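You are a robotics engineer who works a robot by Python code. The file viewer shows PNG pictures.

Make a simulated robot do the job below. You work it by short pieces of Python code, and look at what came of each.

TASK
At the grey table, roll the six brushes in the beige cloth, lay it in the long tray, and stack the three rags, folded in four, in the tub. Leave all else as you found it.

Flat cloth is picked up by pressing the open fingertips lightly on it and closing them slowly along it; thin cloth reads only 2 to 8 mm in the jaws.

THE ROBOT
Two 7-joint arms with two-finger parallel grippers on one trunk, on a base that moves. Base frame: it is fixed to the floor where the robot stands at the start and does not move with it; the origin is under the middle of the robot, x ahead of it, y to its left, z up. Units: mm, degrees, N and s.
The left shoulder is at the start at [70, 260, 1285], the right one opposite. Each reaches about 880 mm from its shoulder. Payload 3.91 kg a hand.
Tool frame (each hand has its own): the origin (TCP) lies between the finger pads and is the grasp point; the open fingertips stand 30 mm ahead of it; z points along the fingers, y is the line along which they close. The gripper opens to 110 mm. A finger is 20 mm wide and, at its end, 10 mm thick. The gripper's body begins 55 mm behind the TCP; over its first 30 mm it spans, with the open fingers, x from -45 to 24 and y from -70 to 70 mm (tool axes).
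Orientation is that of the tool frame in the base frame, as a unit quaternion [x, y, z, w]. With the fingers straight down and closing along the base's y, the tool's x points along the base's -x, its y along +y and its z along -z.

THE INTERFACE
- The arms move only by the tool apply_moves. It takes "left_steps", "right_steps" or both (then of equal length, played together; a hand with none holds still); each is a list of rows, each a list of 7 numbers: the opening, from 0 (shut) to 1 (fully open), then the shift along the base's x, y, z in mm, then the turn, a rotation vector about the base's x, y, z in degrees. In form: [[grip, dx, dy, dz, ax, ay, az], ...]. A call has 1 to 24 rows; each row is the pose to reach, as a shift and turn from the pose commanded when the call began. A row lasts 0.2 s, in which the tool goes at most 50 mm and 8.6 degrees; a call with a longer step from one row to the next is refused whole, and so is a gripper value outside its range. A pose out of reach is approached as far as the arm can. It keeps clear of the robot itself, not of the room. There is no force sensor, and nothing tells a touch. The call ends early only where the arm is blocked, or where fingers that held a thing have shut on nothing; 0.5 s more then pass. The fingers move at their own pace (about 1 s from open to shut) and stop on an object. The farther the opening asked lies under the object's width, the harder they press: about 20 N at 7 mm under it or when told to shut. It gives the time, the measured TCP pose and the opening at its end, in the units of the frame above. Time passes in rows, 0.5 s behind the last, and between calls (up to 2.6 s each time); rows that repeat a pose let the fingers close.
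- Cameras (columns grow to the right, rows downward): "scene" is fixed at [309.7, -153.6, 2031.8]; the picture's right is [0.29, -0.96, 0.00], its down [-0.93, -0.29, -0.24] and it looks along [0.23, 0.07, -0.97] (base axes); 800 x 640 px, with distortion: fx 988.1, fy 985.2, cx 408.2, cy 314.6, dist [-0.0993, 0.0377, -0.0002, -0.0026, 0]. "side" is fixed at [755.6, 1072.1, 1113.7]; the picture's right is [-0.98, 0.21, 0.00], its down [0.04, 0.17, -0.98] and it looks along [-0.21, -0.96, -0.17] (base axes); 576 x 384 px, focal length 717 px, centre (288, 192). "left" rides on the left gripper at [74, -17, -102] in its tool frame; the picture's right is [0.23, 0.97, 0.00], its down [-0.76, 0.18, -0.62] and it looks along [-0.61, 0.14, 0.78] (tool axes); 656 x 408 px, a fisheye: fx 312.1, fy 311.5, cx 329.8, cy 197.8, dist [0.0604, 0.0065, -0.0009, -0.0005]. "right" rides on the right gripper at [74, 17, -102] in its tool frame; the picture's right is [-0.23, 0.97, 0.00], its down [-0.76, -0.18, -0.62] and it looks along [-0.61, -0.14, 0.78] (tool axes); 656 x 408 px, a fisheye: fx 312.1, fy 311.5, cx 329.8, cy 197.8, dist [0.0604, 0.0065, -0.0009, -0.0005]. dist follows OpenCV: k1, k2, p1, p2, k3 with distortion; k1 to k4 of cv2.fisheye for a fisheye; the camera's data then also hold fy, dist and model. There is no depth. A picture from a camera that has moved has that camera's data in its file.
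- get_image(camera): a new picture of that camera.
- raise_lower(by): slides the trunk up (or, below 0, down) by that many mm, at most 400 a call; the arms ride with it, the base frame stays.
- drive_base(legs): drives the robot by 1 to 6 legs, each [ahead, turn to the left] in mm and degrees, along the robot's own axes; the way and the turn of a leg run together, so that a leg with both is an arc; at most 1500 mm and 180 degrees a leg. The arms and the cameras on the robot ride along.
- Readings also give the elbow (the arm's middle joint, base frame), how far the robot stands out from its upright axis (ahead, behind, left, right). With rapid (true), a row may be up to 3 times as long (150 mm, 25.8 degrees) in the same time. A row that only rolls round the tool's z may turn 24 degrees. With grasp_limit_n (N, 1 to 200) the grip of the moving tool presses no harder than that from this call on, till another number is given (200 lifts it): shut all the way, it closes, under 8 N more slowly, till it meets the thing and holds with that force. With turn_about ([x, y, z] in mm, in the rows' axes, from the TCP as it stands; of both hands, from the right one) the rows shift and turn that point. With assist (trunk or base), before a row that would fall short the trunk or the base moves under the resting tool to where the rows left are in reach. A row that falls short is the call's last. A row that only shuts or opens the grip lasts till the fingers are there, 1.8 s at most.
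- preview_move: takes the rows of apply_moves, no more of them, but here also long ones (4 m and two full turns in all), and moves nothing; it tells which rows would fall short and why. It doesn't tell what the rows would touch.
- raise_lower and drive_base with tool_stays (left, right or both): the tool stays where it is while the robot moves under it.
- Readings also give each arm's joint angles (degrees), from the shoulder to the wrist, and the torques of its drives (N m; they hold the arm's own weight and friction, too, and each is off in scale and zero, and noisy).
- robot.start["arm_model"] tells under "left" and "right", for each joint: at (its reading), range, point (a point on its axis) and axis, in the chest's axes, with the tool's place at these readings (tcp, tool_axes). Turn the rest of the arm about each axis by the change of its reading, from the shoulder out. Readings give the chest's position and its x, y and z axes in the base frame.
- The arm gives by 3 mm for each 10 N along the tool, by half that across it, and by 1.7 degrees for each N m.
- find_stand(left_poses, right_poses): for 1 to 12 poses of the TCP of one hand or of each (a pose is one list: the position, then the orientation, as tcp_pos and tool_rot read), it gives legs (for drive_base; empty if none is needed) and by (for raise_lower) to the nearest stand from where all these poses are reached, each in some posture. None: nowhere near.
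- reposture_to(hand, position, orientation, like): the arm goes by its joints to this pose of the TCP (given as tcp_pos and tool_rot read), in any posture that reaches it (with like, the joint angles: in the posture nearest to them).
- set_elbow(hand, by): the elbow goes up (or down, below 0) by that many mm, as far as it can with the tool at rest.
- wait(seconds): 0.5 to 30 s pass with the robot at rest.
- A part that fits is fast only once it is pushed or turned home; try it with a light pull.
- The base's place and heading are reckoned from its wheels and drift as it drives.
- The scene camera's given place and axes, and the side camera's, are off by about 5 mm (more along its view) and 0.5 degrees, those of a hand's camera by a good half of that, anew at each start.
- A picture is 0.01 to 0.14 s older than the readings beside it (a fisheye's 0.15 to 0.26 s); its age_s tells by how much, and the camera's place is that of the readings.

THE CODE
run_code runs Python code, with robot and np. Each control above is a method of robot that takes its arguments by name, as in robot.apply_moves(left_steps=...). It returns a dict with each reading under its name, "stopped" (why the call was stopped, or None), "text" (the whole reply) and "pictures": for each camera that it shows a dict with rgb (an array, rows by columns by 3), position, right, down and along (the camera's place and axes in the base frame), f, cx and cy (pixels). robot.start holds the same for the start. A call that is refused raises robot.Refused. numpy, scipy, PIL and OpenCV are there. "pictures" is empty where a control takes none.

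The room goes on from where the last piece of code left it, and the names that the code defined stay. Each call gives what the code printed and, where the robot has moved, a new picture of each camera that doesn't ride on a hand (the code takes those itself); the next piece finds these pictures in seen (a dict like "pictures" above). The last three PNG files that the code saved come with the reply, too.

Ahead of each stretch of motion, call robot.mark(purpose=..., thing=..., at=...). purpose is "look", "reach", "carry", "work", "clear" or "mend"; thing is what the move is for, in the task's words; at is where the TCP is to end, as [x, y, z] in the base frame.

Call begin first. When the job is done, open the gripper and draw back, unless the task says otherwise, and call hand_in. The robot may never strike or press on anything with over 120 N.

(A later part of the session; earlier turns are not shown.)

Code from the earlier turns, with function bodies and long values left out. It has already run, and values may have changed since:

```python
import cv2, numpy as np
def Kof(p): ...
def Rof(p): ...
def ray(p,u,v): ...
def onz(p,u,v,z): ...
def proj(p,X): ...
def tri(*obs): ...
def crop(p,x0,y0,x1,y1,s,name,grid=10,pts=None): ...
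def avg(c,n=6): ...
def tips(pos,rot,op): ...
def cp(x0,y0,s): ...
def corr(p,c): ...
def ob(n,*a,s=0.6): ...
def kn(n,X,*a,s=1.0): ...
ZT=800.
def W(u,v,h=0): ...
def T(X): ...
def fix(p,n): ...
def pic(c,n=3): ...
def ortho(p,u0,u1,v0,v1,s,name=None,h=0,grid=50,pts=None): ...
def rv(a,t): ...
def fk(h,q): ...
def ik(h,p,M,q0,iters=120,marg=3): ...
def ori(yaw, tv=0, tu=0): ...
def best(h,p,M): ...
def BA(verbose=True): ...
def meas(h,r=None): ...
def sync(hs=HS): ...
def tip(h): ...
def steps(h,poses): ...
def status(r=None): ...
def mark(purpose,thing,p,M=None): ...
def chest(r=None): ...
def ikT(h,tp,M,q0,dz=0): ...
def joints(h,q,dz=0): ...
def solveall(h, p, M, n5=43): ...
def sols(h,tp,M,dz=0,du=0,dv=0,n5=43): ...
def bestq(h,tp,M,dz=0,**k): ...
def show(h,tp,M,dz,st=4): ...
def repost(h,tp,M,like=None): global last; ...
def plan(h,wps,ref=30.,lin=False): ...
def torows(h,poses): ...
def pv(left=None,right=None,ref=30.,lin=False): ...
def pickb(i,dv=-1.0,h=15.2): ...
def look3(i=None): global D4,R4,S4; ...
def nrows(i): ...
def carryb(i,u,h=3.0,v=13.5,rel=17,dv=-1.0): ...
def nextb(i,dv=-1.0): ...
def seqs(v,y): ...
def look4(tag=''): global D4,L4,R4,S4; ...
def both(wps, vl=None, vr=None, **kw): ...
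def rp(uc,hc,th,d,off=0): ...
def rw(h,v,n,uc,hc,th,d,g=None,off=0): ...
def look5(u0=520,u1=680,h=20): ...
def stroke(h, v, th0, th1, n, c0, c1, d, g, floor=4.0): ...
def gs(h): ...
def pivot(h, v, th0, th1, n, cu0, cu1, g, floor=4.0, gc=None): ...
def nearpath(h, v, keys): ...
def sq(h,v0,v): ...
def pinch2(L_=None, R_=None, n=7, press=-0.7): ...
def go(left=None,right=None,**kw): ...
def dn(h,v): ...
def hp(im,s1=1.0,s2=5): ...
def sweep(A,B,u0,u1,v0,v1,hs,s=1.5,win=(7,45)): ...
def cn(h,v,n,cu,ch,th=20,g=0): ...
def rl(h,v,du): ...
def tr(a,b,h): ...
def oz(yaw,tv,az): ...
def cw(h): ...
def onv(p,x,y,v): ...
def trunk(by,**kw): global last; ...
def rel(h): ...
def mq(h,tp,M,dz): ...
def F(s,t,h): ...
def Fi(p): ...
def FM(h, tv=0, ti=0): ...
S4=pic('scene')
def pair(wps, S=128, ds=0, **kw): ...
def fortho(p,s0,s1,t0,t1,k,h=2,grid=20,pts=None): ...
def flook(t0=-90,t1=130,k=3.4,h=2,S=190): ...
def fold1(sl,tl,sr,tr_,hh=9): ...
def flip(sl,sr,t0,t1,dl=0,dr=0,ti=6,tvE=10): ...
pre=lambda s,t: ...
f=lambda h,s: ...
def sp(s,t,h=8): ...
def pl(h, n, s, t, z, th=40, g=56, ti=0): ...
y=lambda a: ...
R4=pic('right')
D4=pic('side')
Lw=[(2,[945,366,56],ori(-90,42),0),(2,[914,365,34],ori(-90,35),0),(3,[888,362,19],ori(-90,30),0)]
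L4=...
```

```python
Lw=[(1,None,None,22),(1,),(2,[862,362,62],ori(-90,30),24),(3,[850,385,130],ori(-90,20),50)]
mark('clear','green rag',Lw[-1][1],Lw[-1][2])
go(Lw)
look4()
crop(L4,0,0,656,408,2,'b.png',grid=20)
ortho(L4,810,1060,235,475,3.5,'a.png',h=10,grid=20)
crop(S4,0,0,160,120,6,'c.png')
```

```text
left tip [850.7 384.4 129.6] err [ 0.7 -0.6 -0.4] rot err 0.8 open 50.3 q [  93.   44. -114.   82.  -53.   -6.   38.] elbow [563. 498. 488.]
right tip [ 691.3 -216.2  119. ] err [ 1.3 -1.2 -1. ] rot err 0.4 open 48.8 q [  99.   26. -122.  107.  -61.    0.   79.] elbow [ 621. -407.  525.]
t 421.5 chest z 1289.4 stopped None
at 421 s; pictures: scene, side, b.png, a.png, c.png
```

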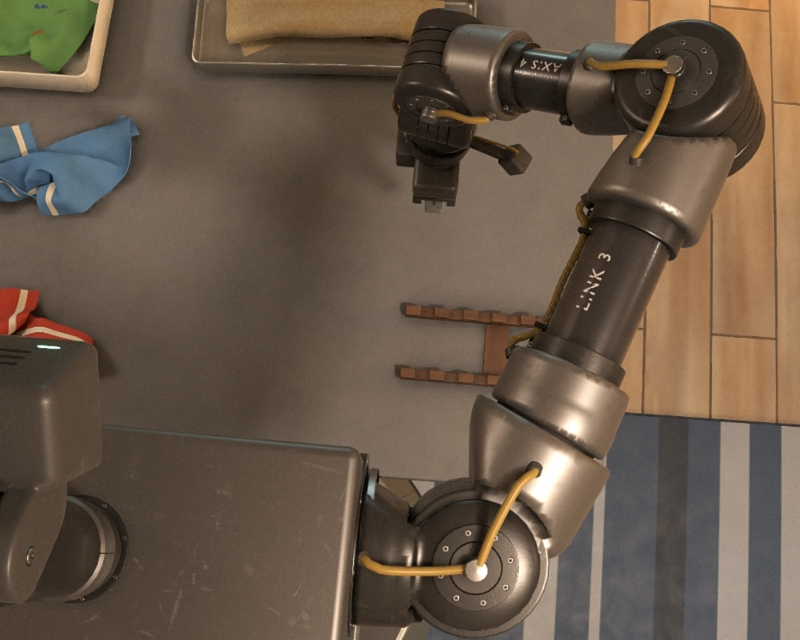

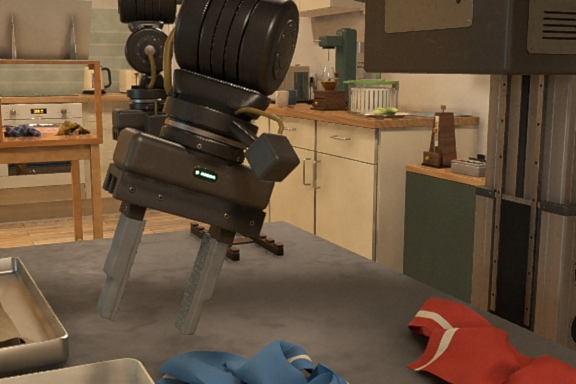

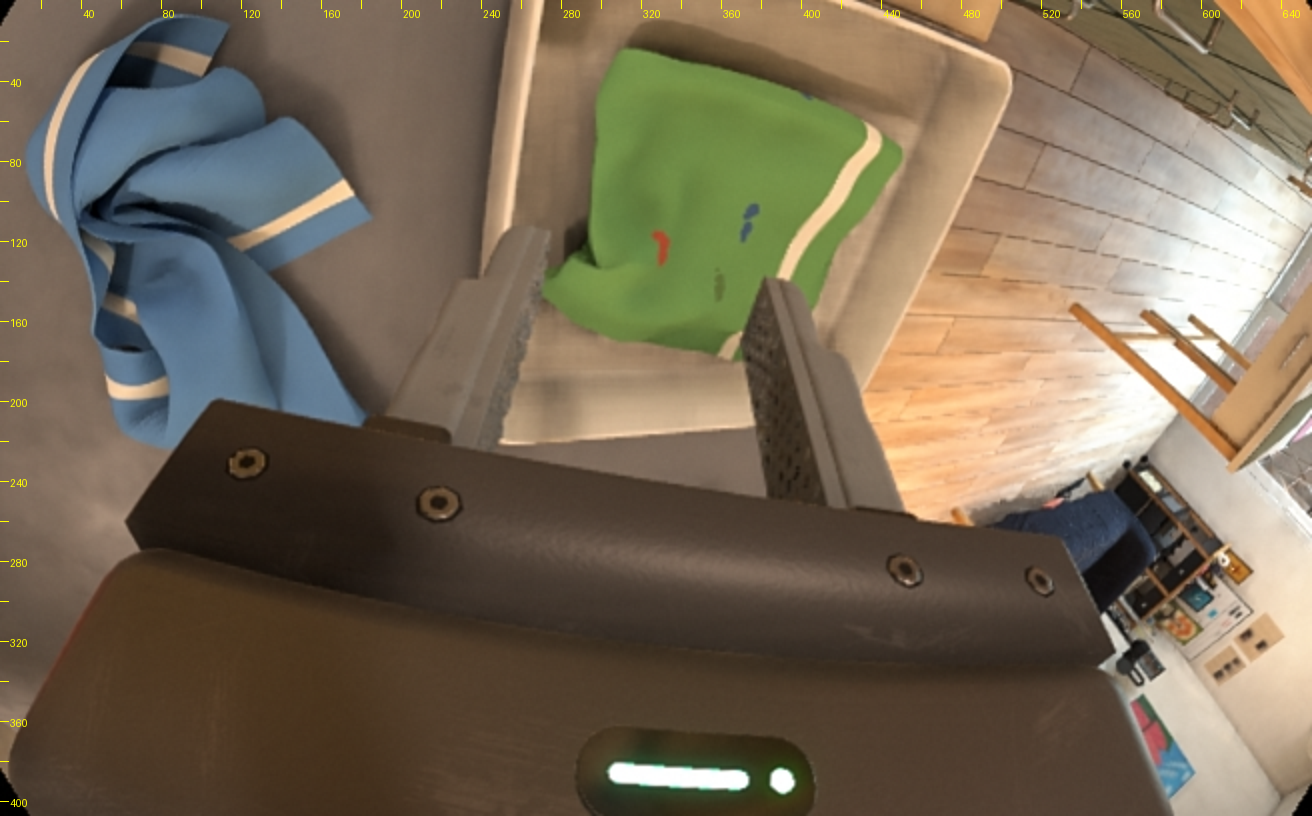

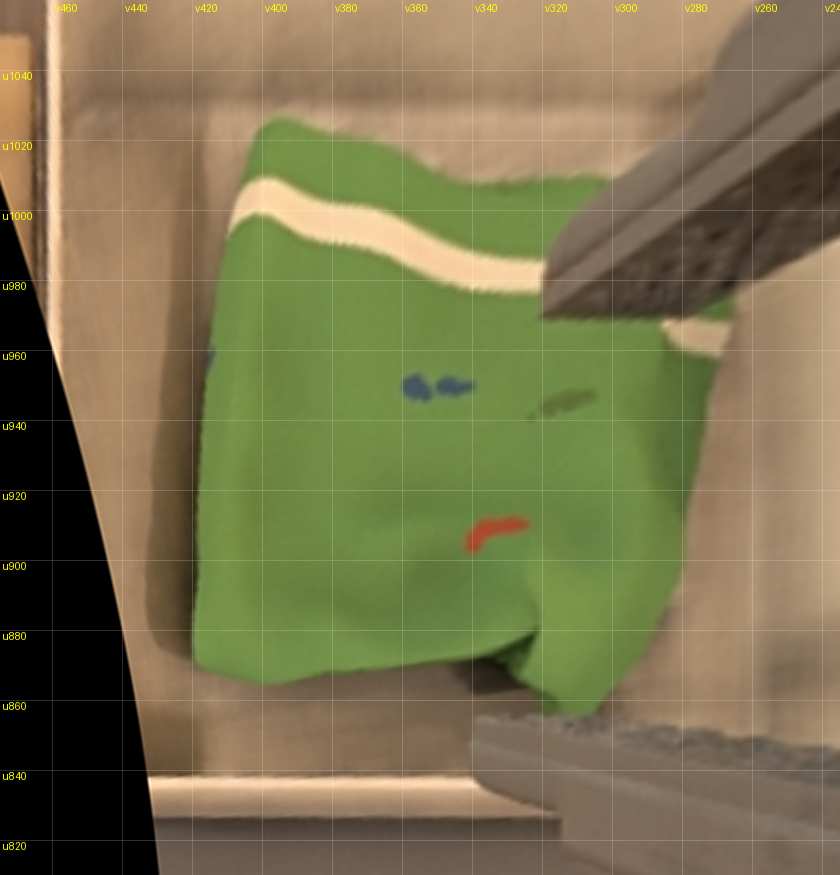

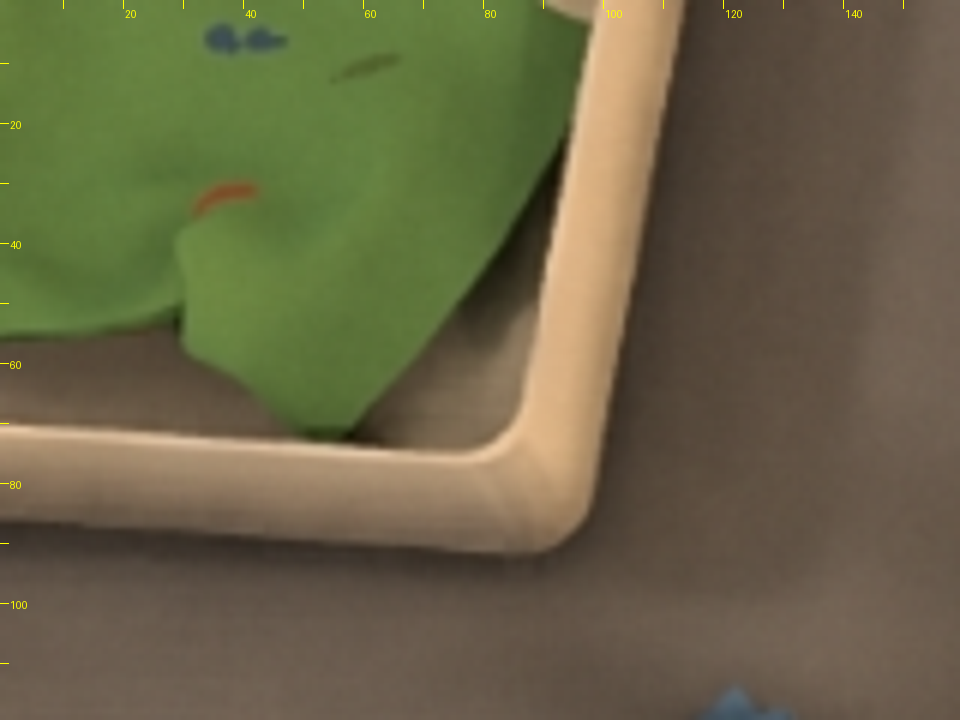

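```python
crop(L4,250,90,420,200,8,'a.png')
crop(L4,0,0,200,240,6,'b.png')
for nm,obs in dict(red=[(S4,37,31.5),(L4,329,124)],blue=[(S4,37,6),(L4,376,105)],olive=[(S4,61,10.5),(L4,359,141)],tipc=[(S4,51,72),(L4,271,147)],junc=[(S4,30,51),(L4,295,128)]).items():
    X,e=tri(*obs);print(nm,T(X).round(0),e.round(1))
crop(S4,0,100,160,230,8,'c.png')
```

```text
red [903. 339.  24.] [2.7 2.7]
blue [953. 355.   7.] [1.4 1.4]
olive [945. 317.  13.] [2. 2.]
tipc [852. 312.  17.] [1.7 1.7]
junc [869. 339.  34.] [2. 2.]
at 421 s; pictures: a.png, b.png, c.png
```

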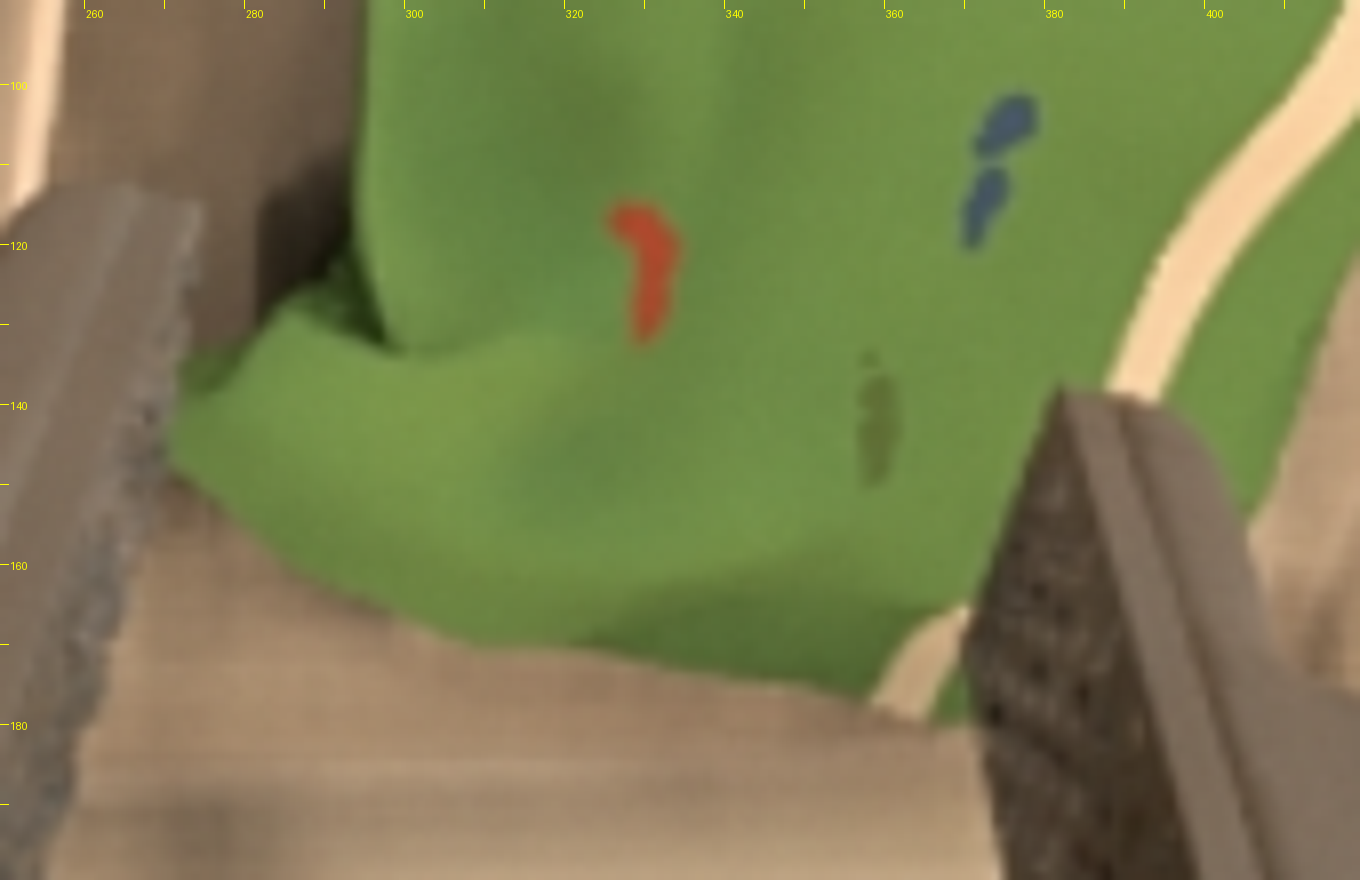

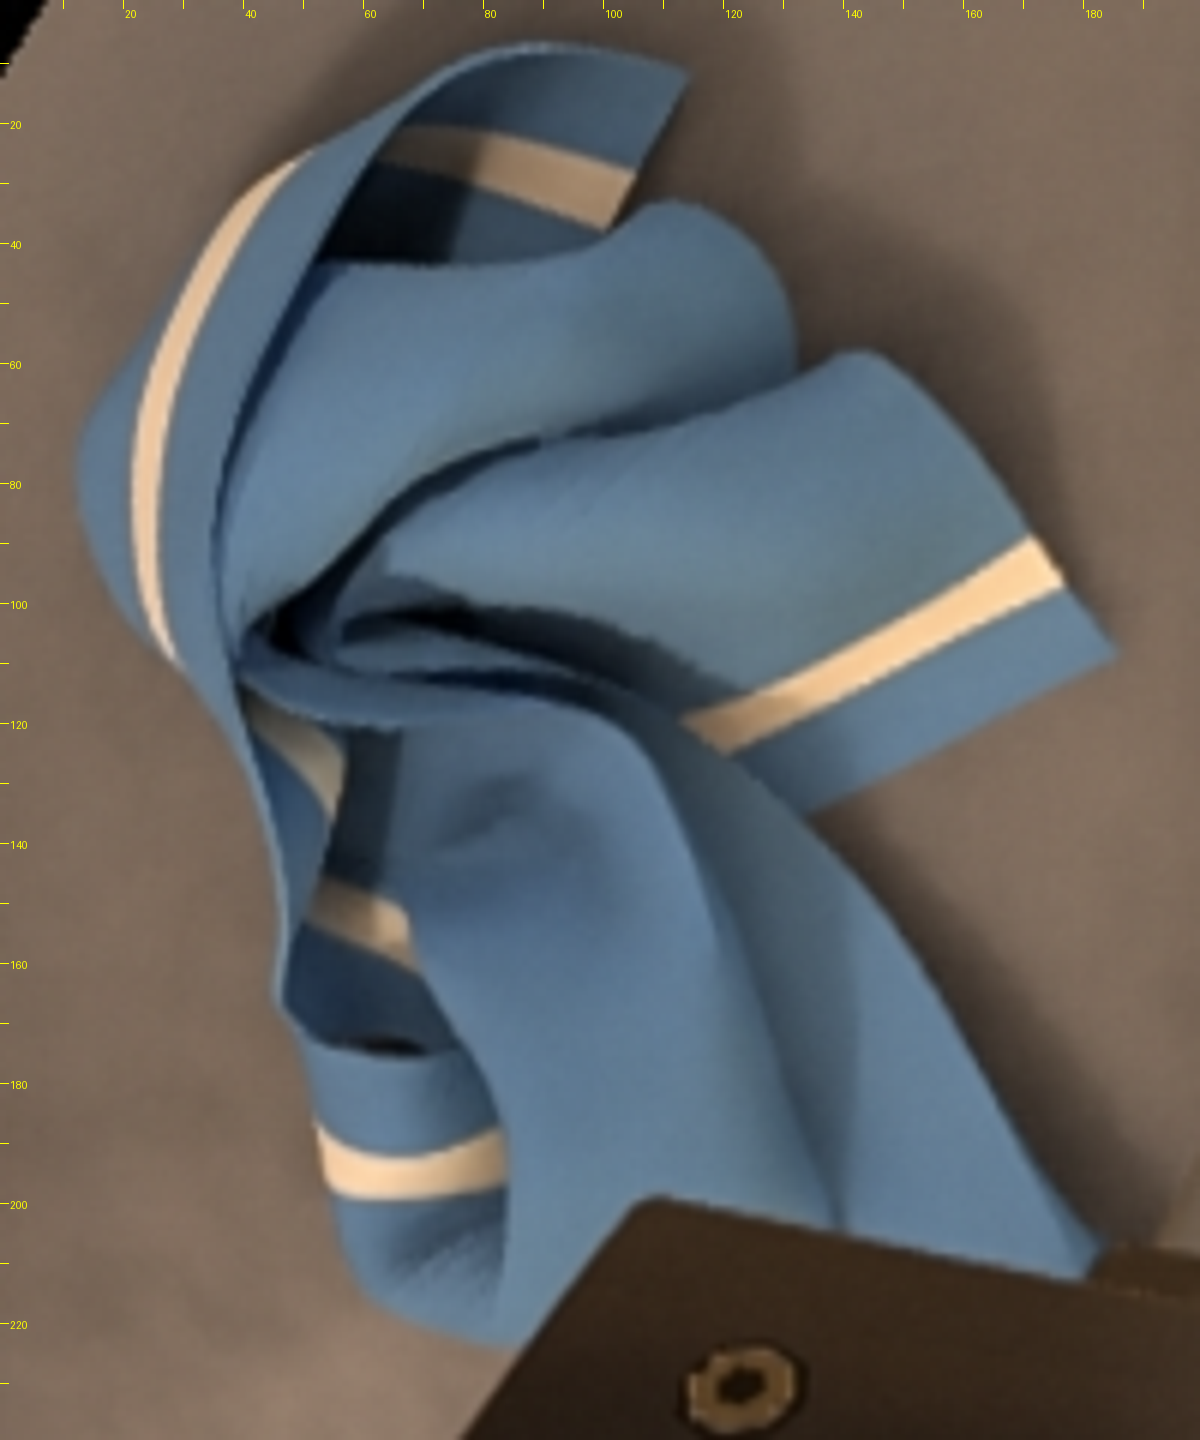

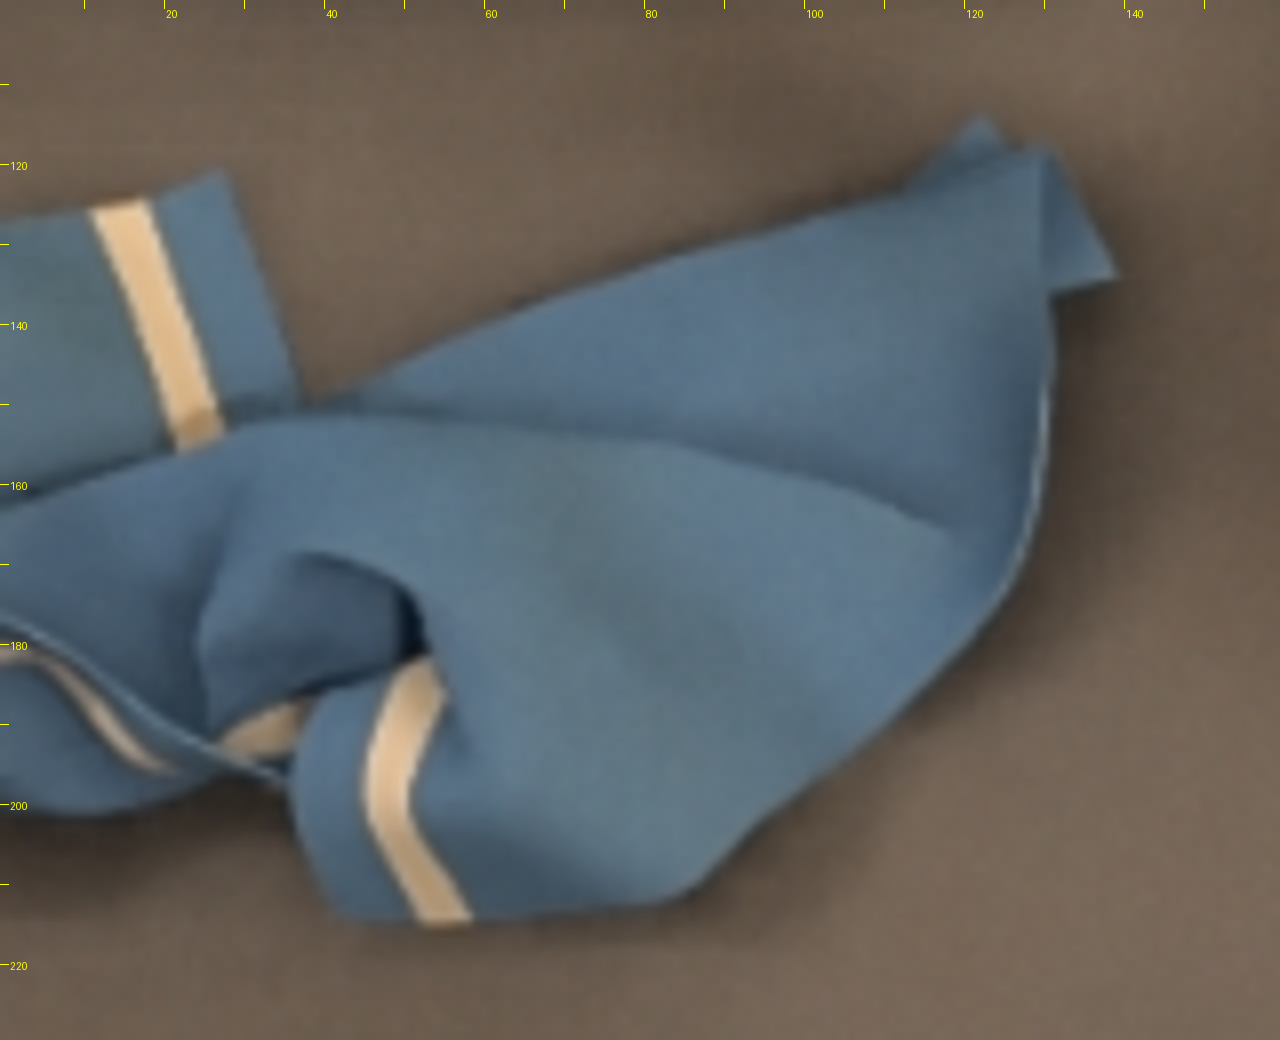

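```python
ortho(L4,690,830,290,450,7,'a.png',h=2,grid=10)
ortho(S4,690,830,290,450,7,'b.png',h=2,grid=10)
print(ZT, robot.start['arm_model']['left'][0] if isinstance(robot.start['arm_model']['left'],list) else [ (j['range']) for j in robot.start['arm_model']['left']['joints']])
for nm,obs in dict(A=[(S4,27,121),(L4,185.5,108.5)],st=[(S4,14,125),(L4,174,93)],e=[(S4,37,149),(L4,133,135.5)]).items():
    X,e=tri(*obs);print(nm,T(X).round(1),e.round(1))
```

```text
Traceback (most recent call last):
  File "code152", line 3, in <module>
    print(ZT, robot.start['arm_model']['left'][0] if isinstance(robot.start['arm_model']['left'],list) else [ (j['range']) for j in robot.start['arm_model']['left']['joints']])
                                                                                                                                    ~~~~~~~~~~~~~~~~~~~~~~~~~~~~~~~~^^^^^^^^^^
KeyError: 'joints'
at 421 s; pictures: a.png, b.png
```

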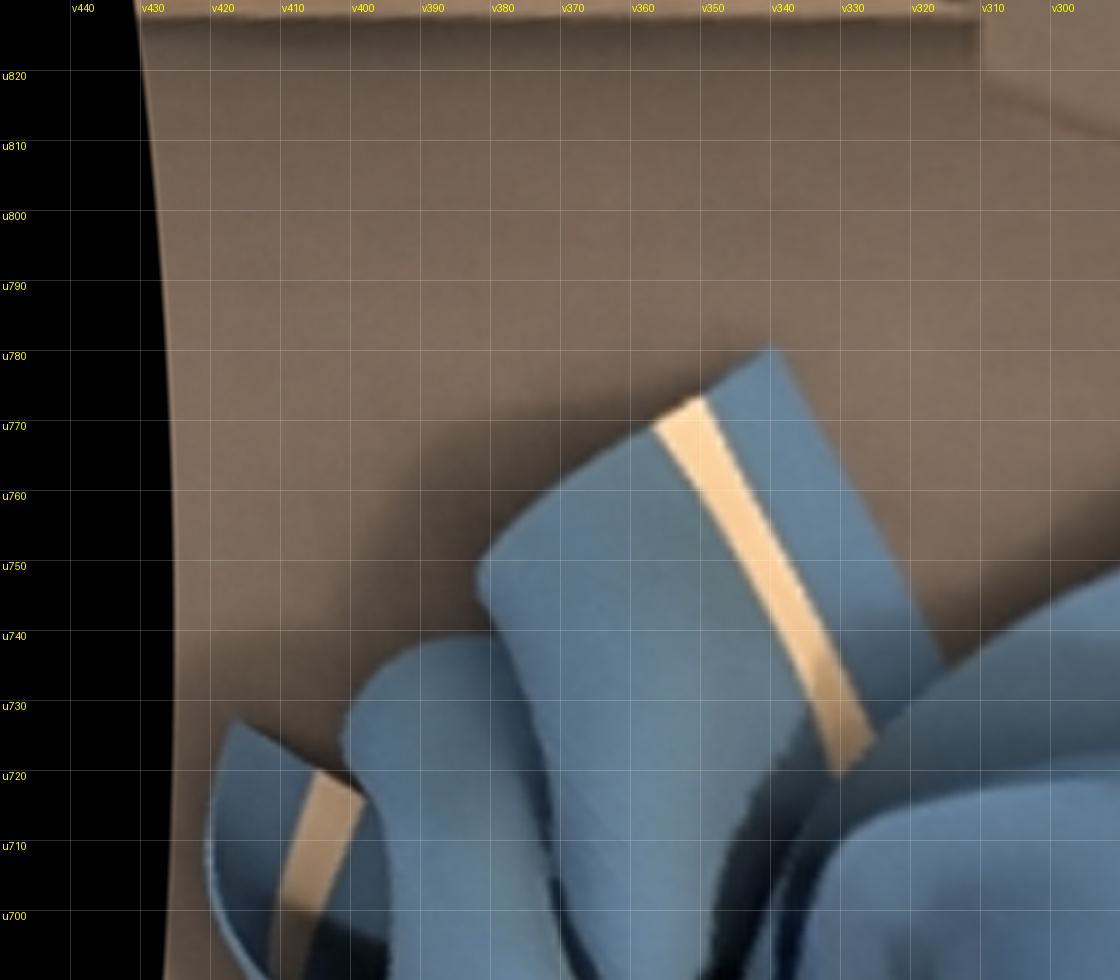

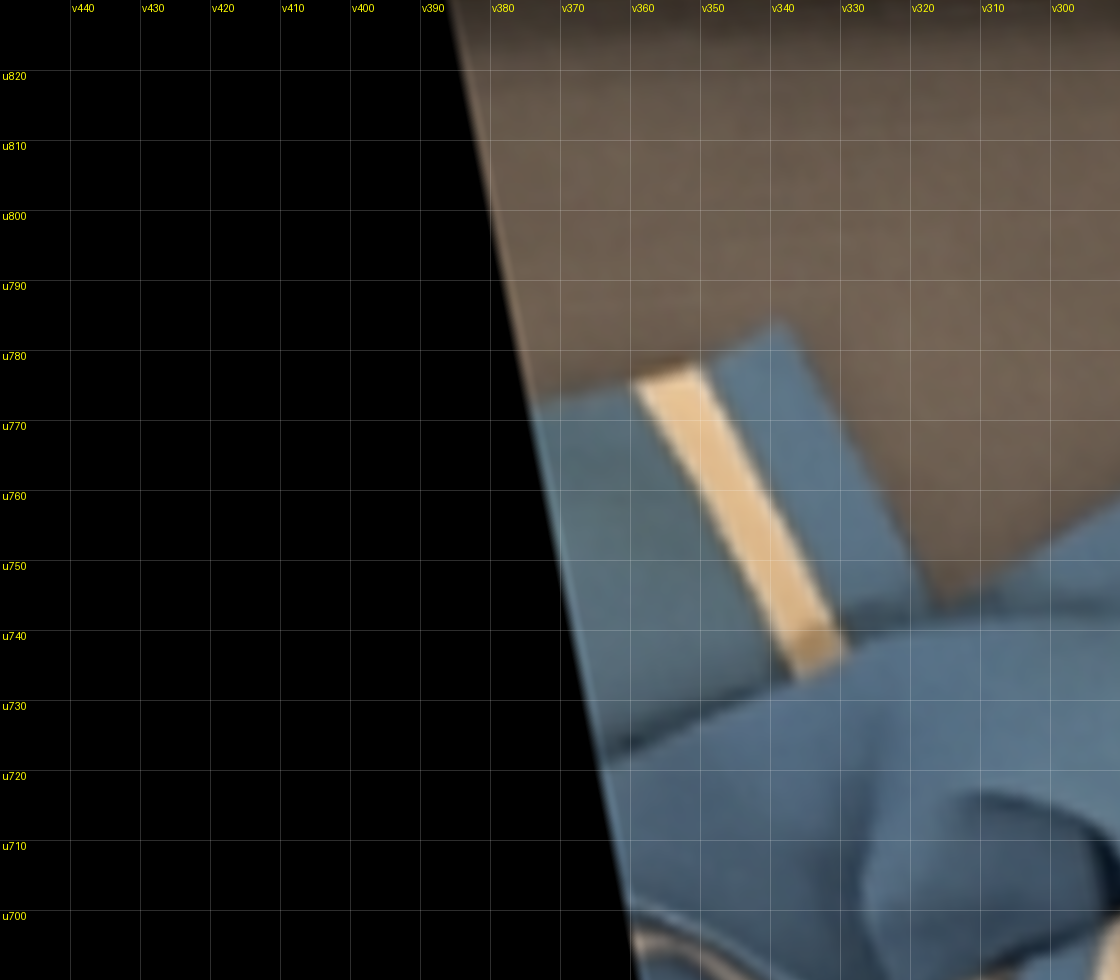

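```python
print(ZT,{k:(v if k=='range' else '') for k,v in robot.start['arm_model']['left'].items()})
A=np.array([782,339.5]);e1=np.array([-0.883,-0.47]);e2=np.array([-0.47,0.883])
P=lambda c,h:[*(A+c*e1+14*e2),h]
M=ori(-62)
Lw=[(5,P(18,42),M,33),(2,P(22,9),M,34),(2,P(28.5,4.5),M,43),(2,P(28.5,-1.1),M,43)]
if pv(Lw):
    mark('reach','blue rag',Lw[-1][1],M)
    go(Lw)
    L4=pic('left');crop(L4,160,20,500,260,4,'b.png',grid=20)
```

```text
800.0 {'at': '', 'range': [[-66.0, 170.0], [-23.0, 147.0], [-147.0, 147.0], [2.0, 144.0], [-84.0, 84.0], [-115.0, 115.0], [-172.0, 172.0]], 'point': '', 'axis': '', 'slides': '', 'tcp': '', 'tool_axes': ''}
left 11 rows; max step 34.1 mm 6.9 deg
every row is in reach
left tip [751.9 337.7   2.1] err [ 1.6 -0.8  3.2] rot err 0.5 open 42.5 q [  79.   36. -112.   76.  -60.   -2.   69.] elbow [586. 454. 409.]
right tip [ 690.5 -216.5  119.5] err [ 0.5 -1.5 -0.5] rot err 0.2 open 48.8 q [  99.   26. -122.  107.  -61.    0.   78.] elbow [ 621. -407.  525.]
t 424.0 chest z 1290.1 stopped None
at 424 s; pictures: scene, side, b.png
```

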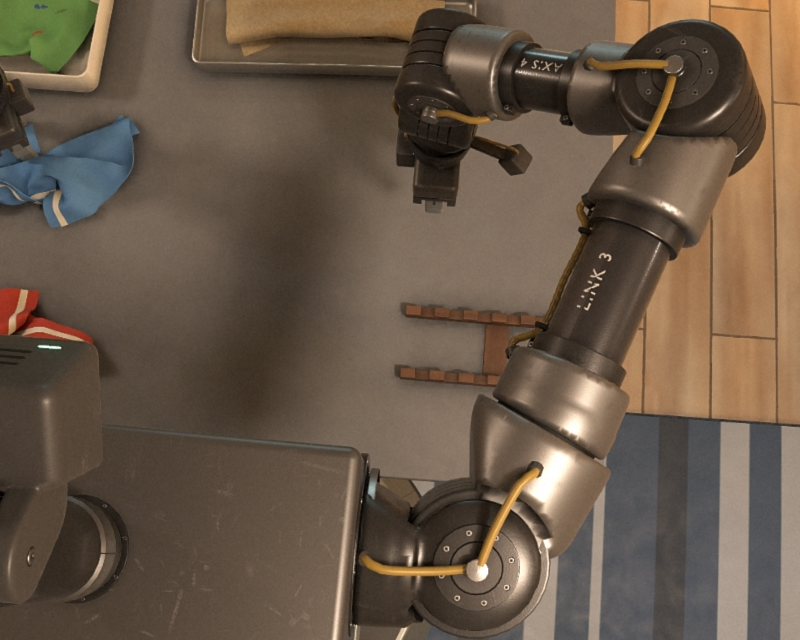

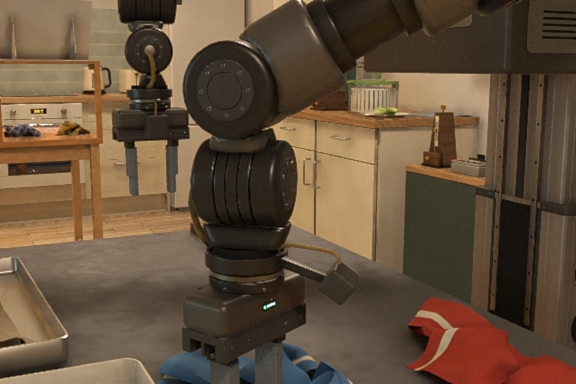

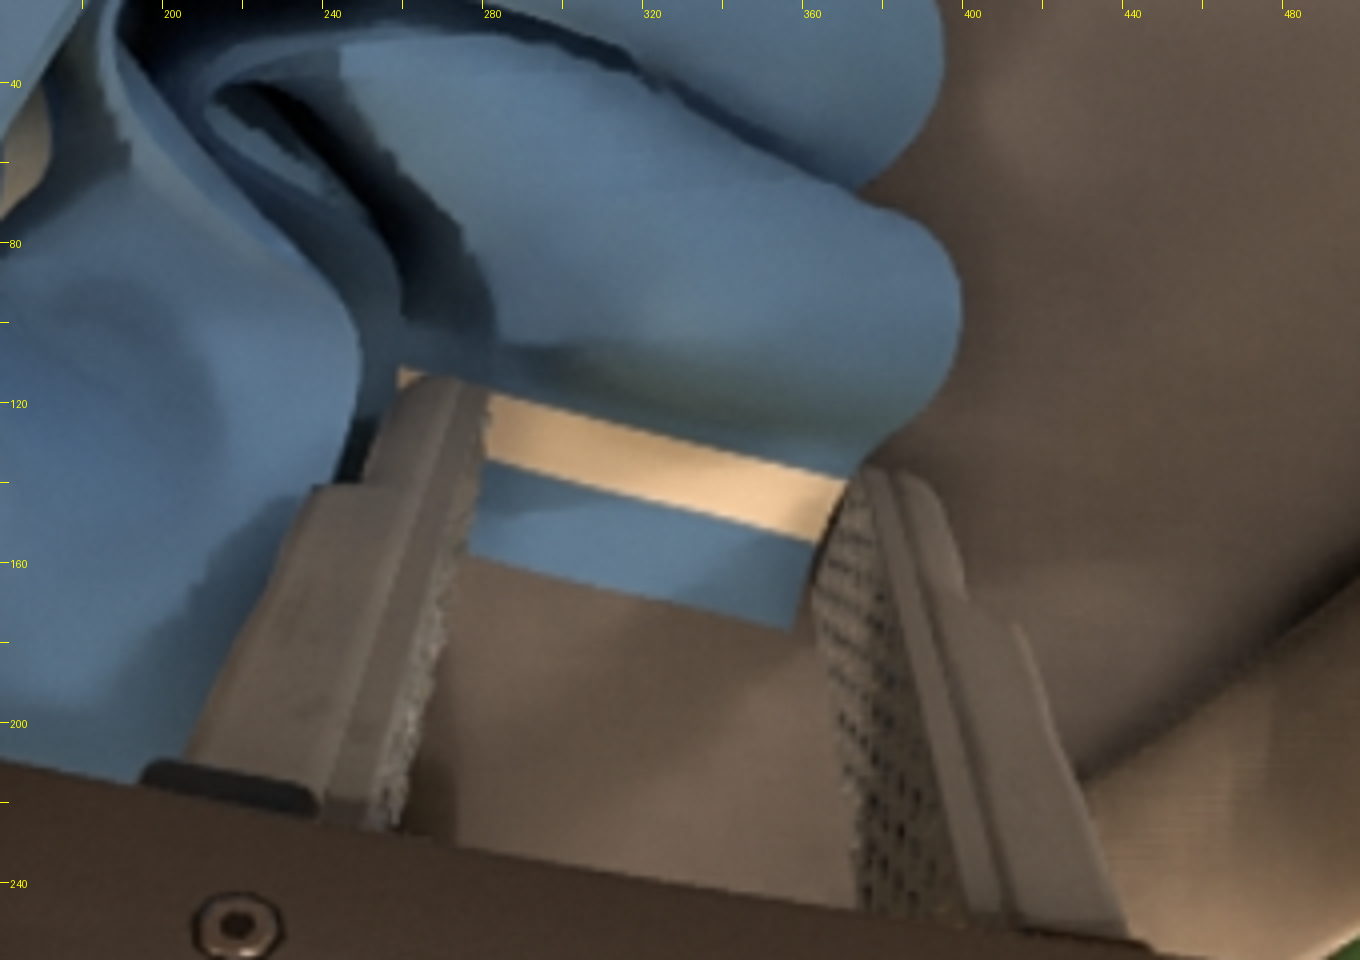

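```python
mark('work','blue rag',P(28.5,-1.1),M)
go([(3,None,None,22)])
L4=pic('left');crop(L4,160,20,500,260,4,'b.png',grid=20)
```

```text
left tip [752.2 337.6   2.2] err [ 1.9 -0.8  3.3] rot err 0.7 open 21.8 q [  79.   36. -112.   76.  -60.   -2.   69.] elbow [585. 456. 409.]
right tip [ 690.9 -216.3  119.4] err [ 0.9 -1.3 -0.6] rot err 0.2 open 48.8 q [  99.   26. -122.  107.  -61.    0.   78.] elbow [ 621. -407.  525.]
t 426.0 chest z 1289.9 stopped None
at 426 s; pictures: scene, side, b.png
```

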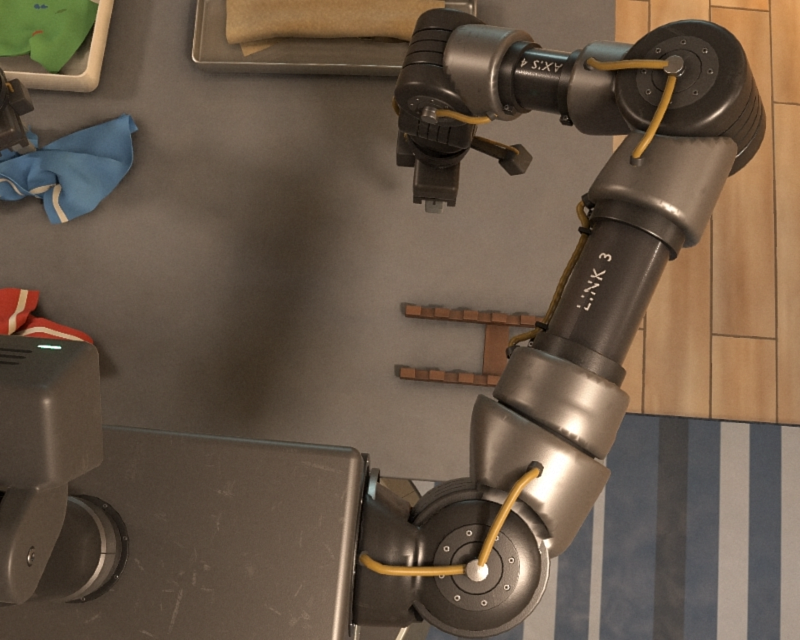

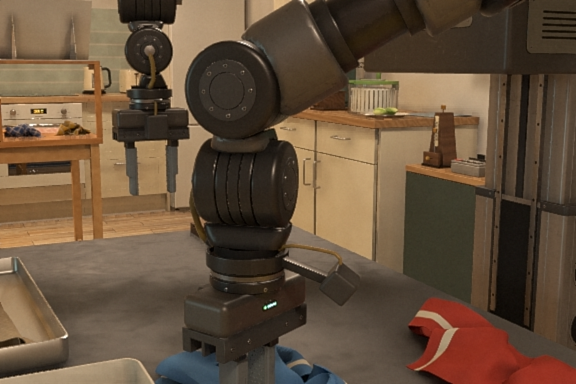

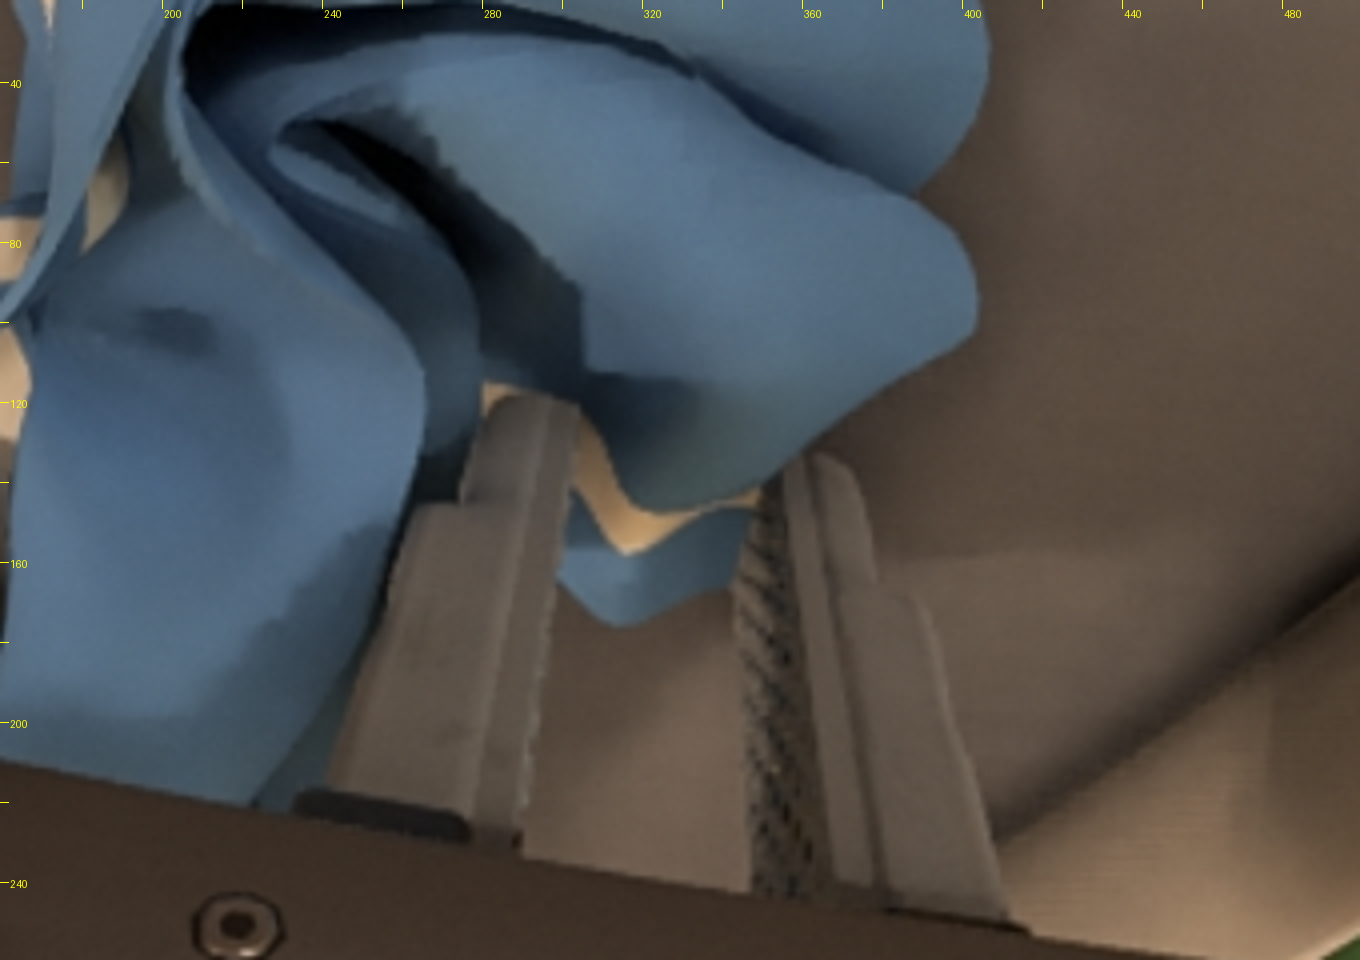

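```python
go([(3,None,None,0),(2,P(28.5,3.5),M,0),(1,)])
L4=pic('left');crop(L4,160,20,500,260,4,'b.png',grid=20)
for h,tl,yaw in [(380,0,-270),(380,15,-270),(420,20,-270),(420,20,-240)]:
    print(h,tl); pv([(12,[720,200,200],ori(-165),0),(12,[700,110,h],ori(yaw,tl),0)])
```

```text
left tip [751.8 338.3   3.4] err [ 1.5 -0.2 -0.1] rot err 0.6 open 2.7 q [  79.   36. -111.   76.  -60.   -2.   69.] elbow [585. 456. 410.]
right tip [ 691.2 -216.   119.3] err [ 1.2 -1.  -0.7] rot err 0.4 open 48.8 q [  99.   26. -122.  107.  -61.    0.   78.] elbow [ 621. -407.  525.]
t 428.4 chest z 1289.8 stopped None
380 0
left 24 rows; max step 21.9 mm 8.8 deg
every row is in reach
380 15
left 24 rows; max step 21.9 mm 8.8 deg
every row is in reach
420 20
left 24 rows; max step 20.7 mm 8.9 deg
every row is in reach
420 20
left 24 rows; max step 20.7 mm 8.6 deg
every row is in reach
at 428 s; pictures: scene, side, b.png
```

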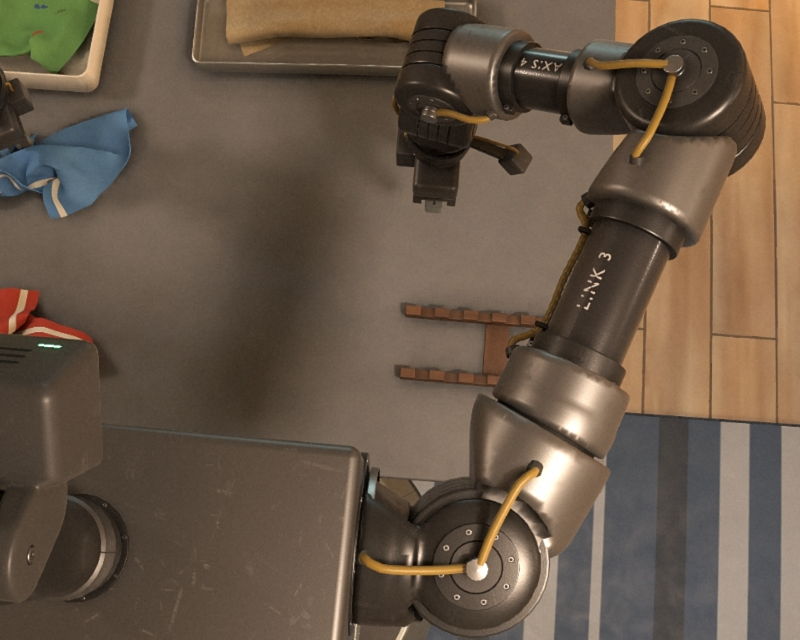

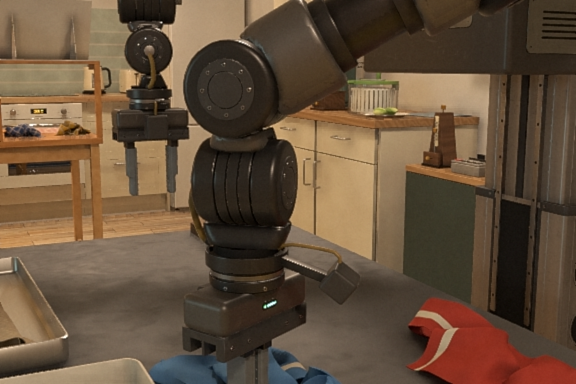

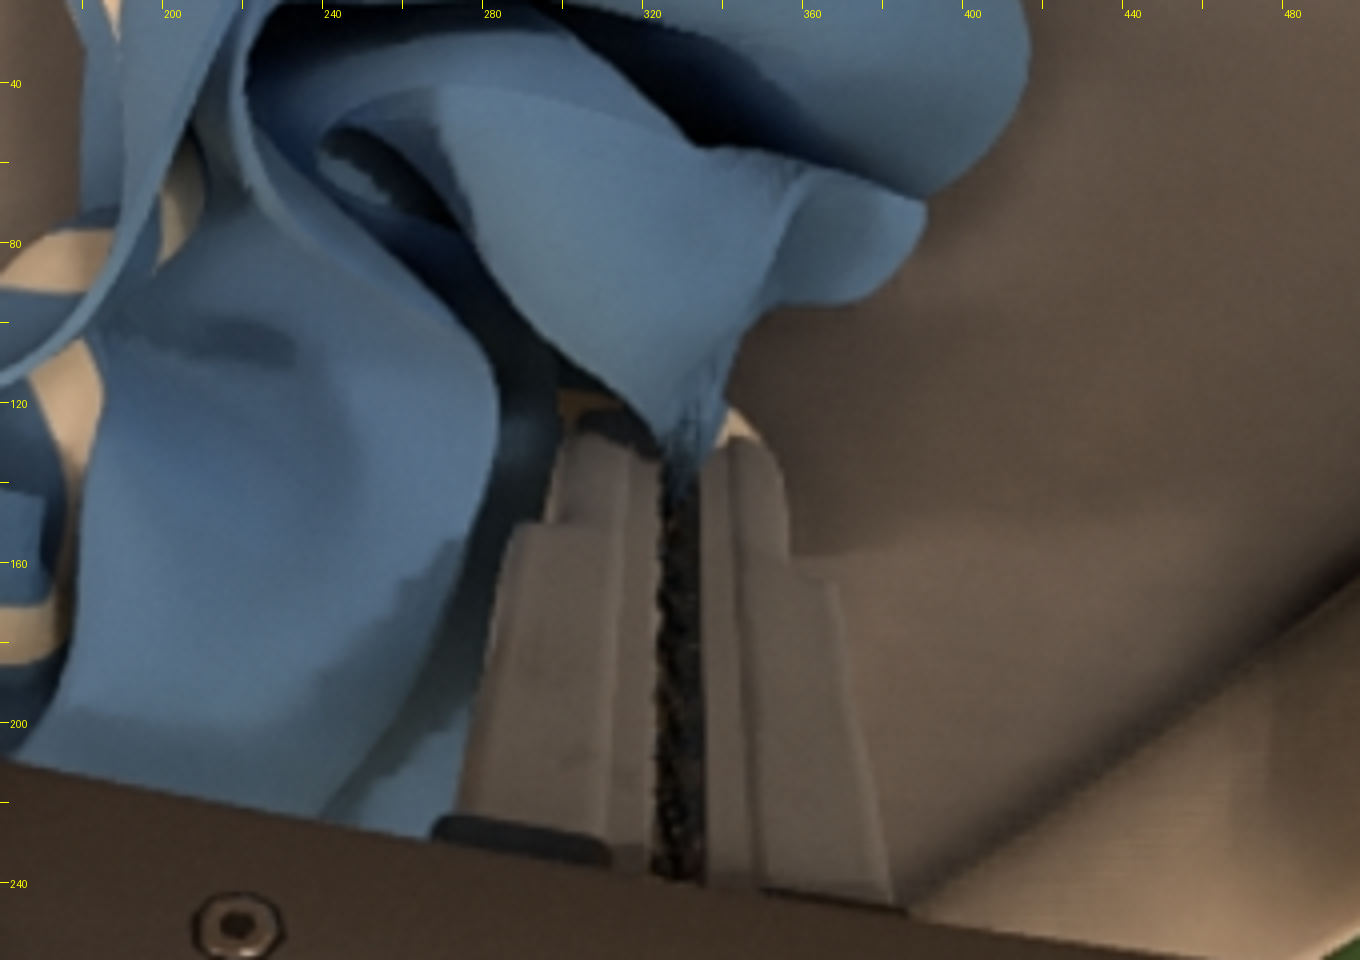

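```python
Lw=[(4,[742,325,100],ori(-92),0),(9,[715,220,300],ori(-166),0),(13,[700,120,405],ori(-270),0)]
Rw=[(14,),(12,[700,-80,185],ori(90,0,45),40)]
if pv(Lw,Rw):
    mark('carry','blue rag',Lw[-1][1],Lw[-1][2])
    go(Lw,Rw)
```

```text
left 26 rows; max step 28.7 mm 8.2 deg
right 26 rows; max step 16.5 mm 3.8 deg
every row is in reach
left tip [701.1 120.2 404.9] err [ 1.1  0.2 -0.1] rot err 0.7 open 2.7 q [ 135.   13. -120.  102.  -64.   39.  -94.] elbow [547. 315. 740.]
right tip [701.1 -81.1 183.9] err [ 1.1 -1.1 -1.1] rot err 0.2 open 39.8 q [  88.   39. -107.  107.  -31.   11.   68.] elbow [ 582. -483.  464.]
t 435.4 chest z 1291.6 stopped None
at 435 s; pictures: scene, side
```

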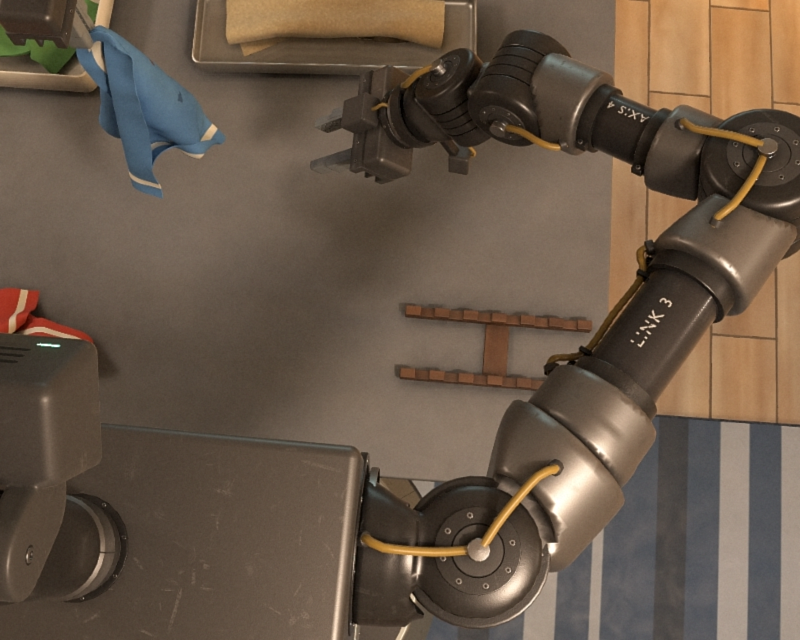

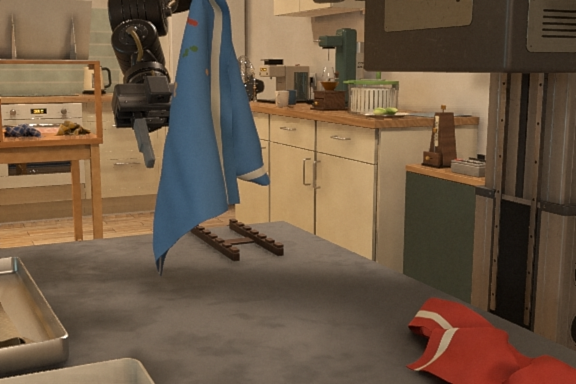

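```python
look4()
crop(D4,80,0,380,384,3,'c.png')
crop(S4,0,0,400,300,3,'a.png')
crop(np.vstack([L4['rgb'],R4['rgb']]),0,0,656,816,2,'b.png',grid=20)
```

```text
at 437 s; pictures: c.png, a.png, b.png
```

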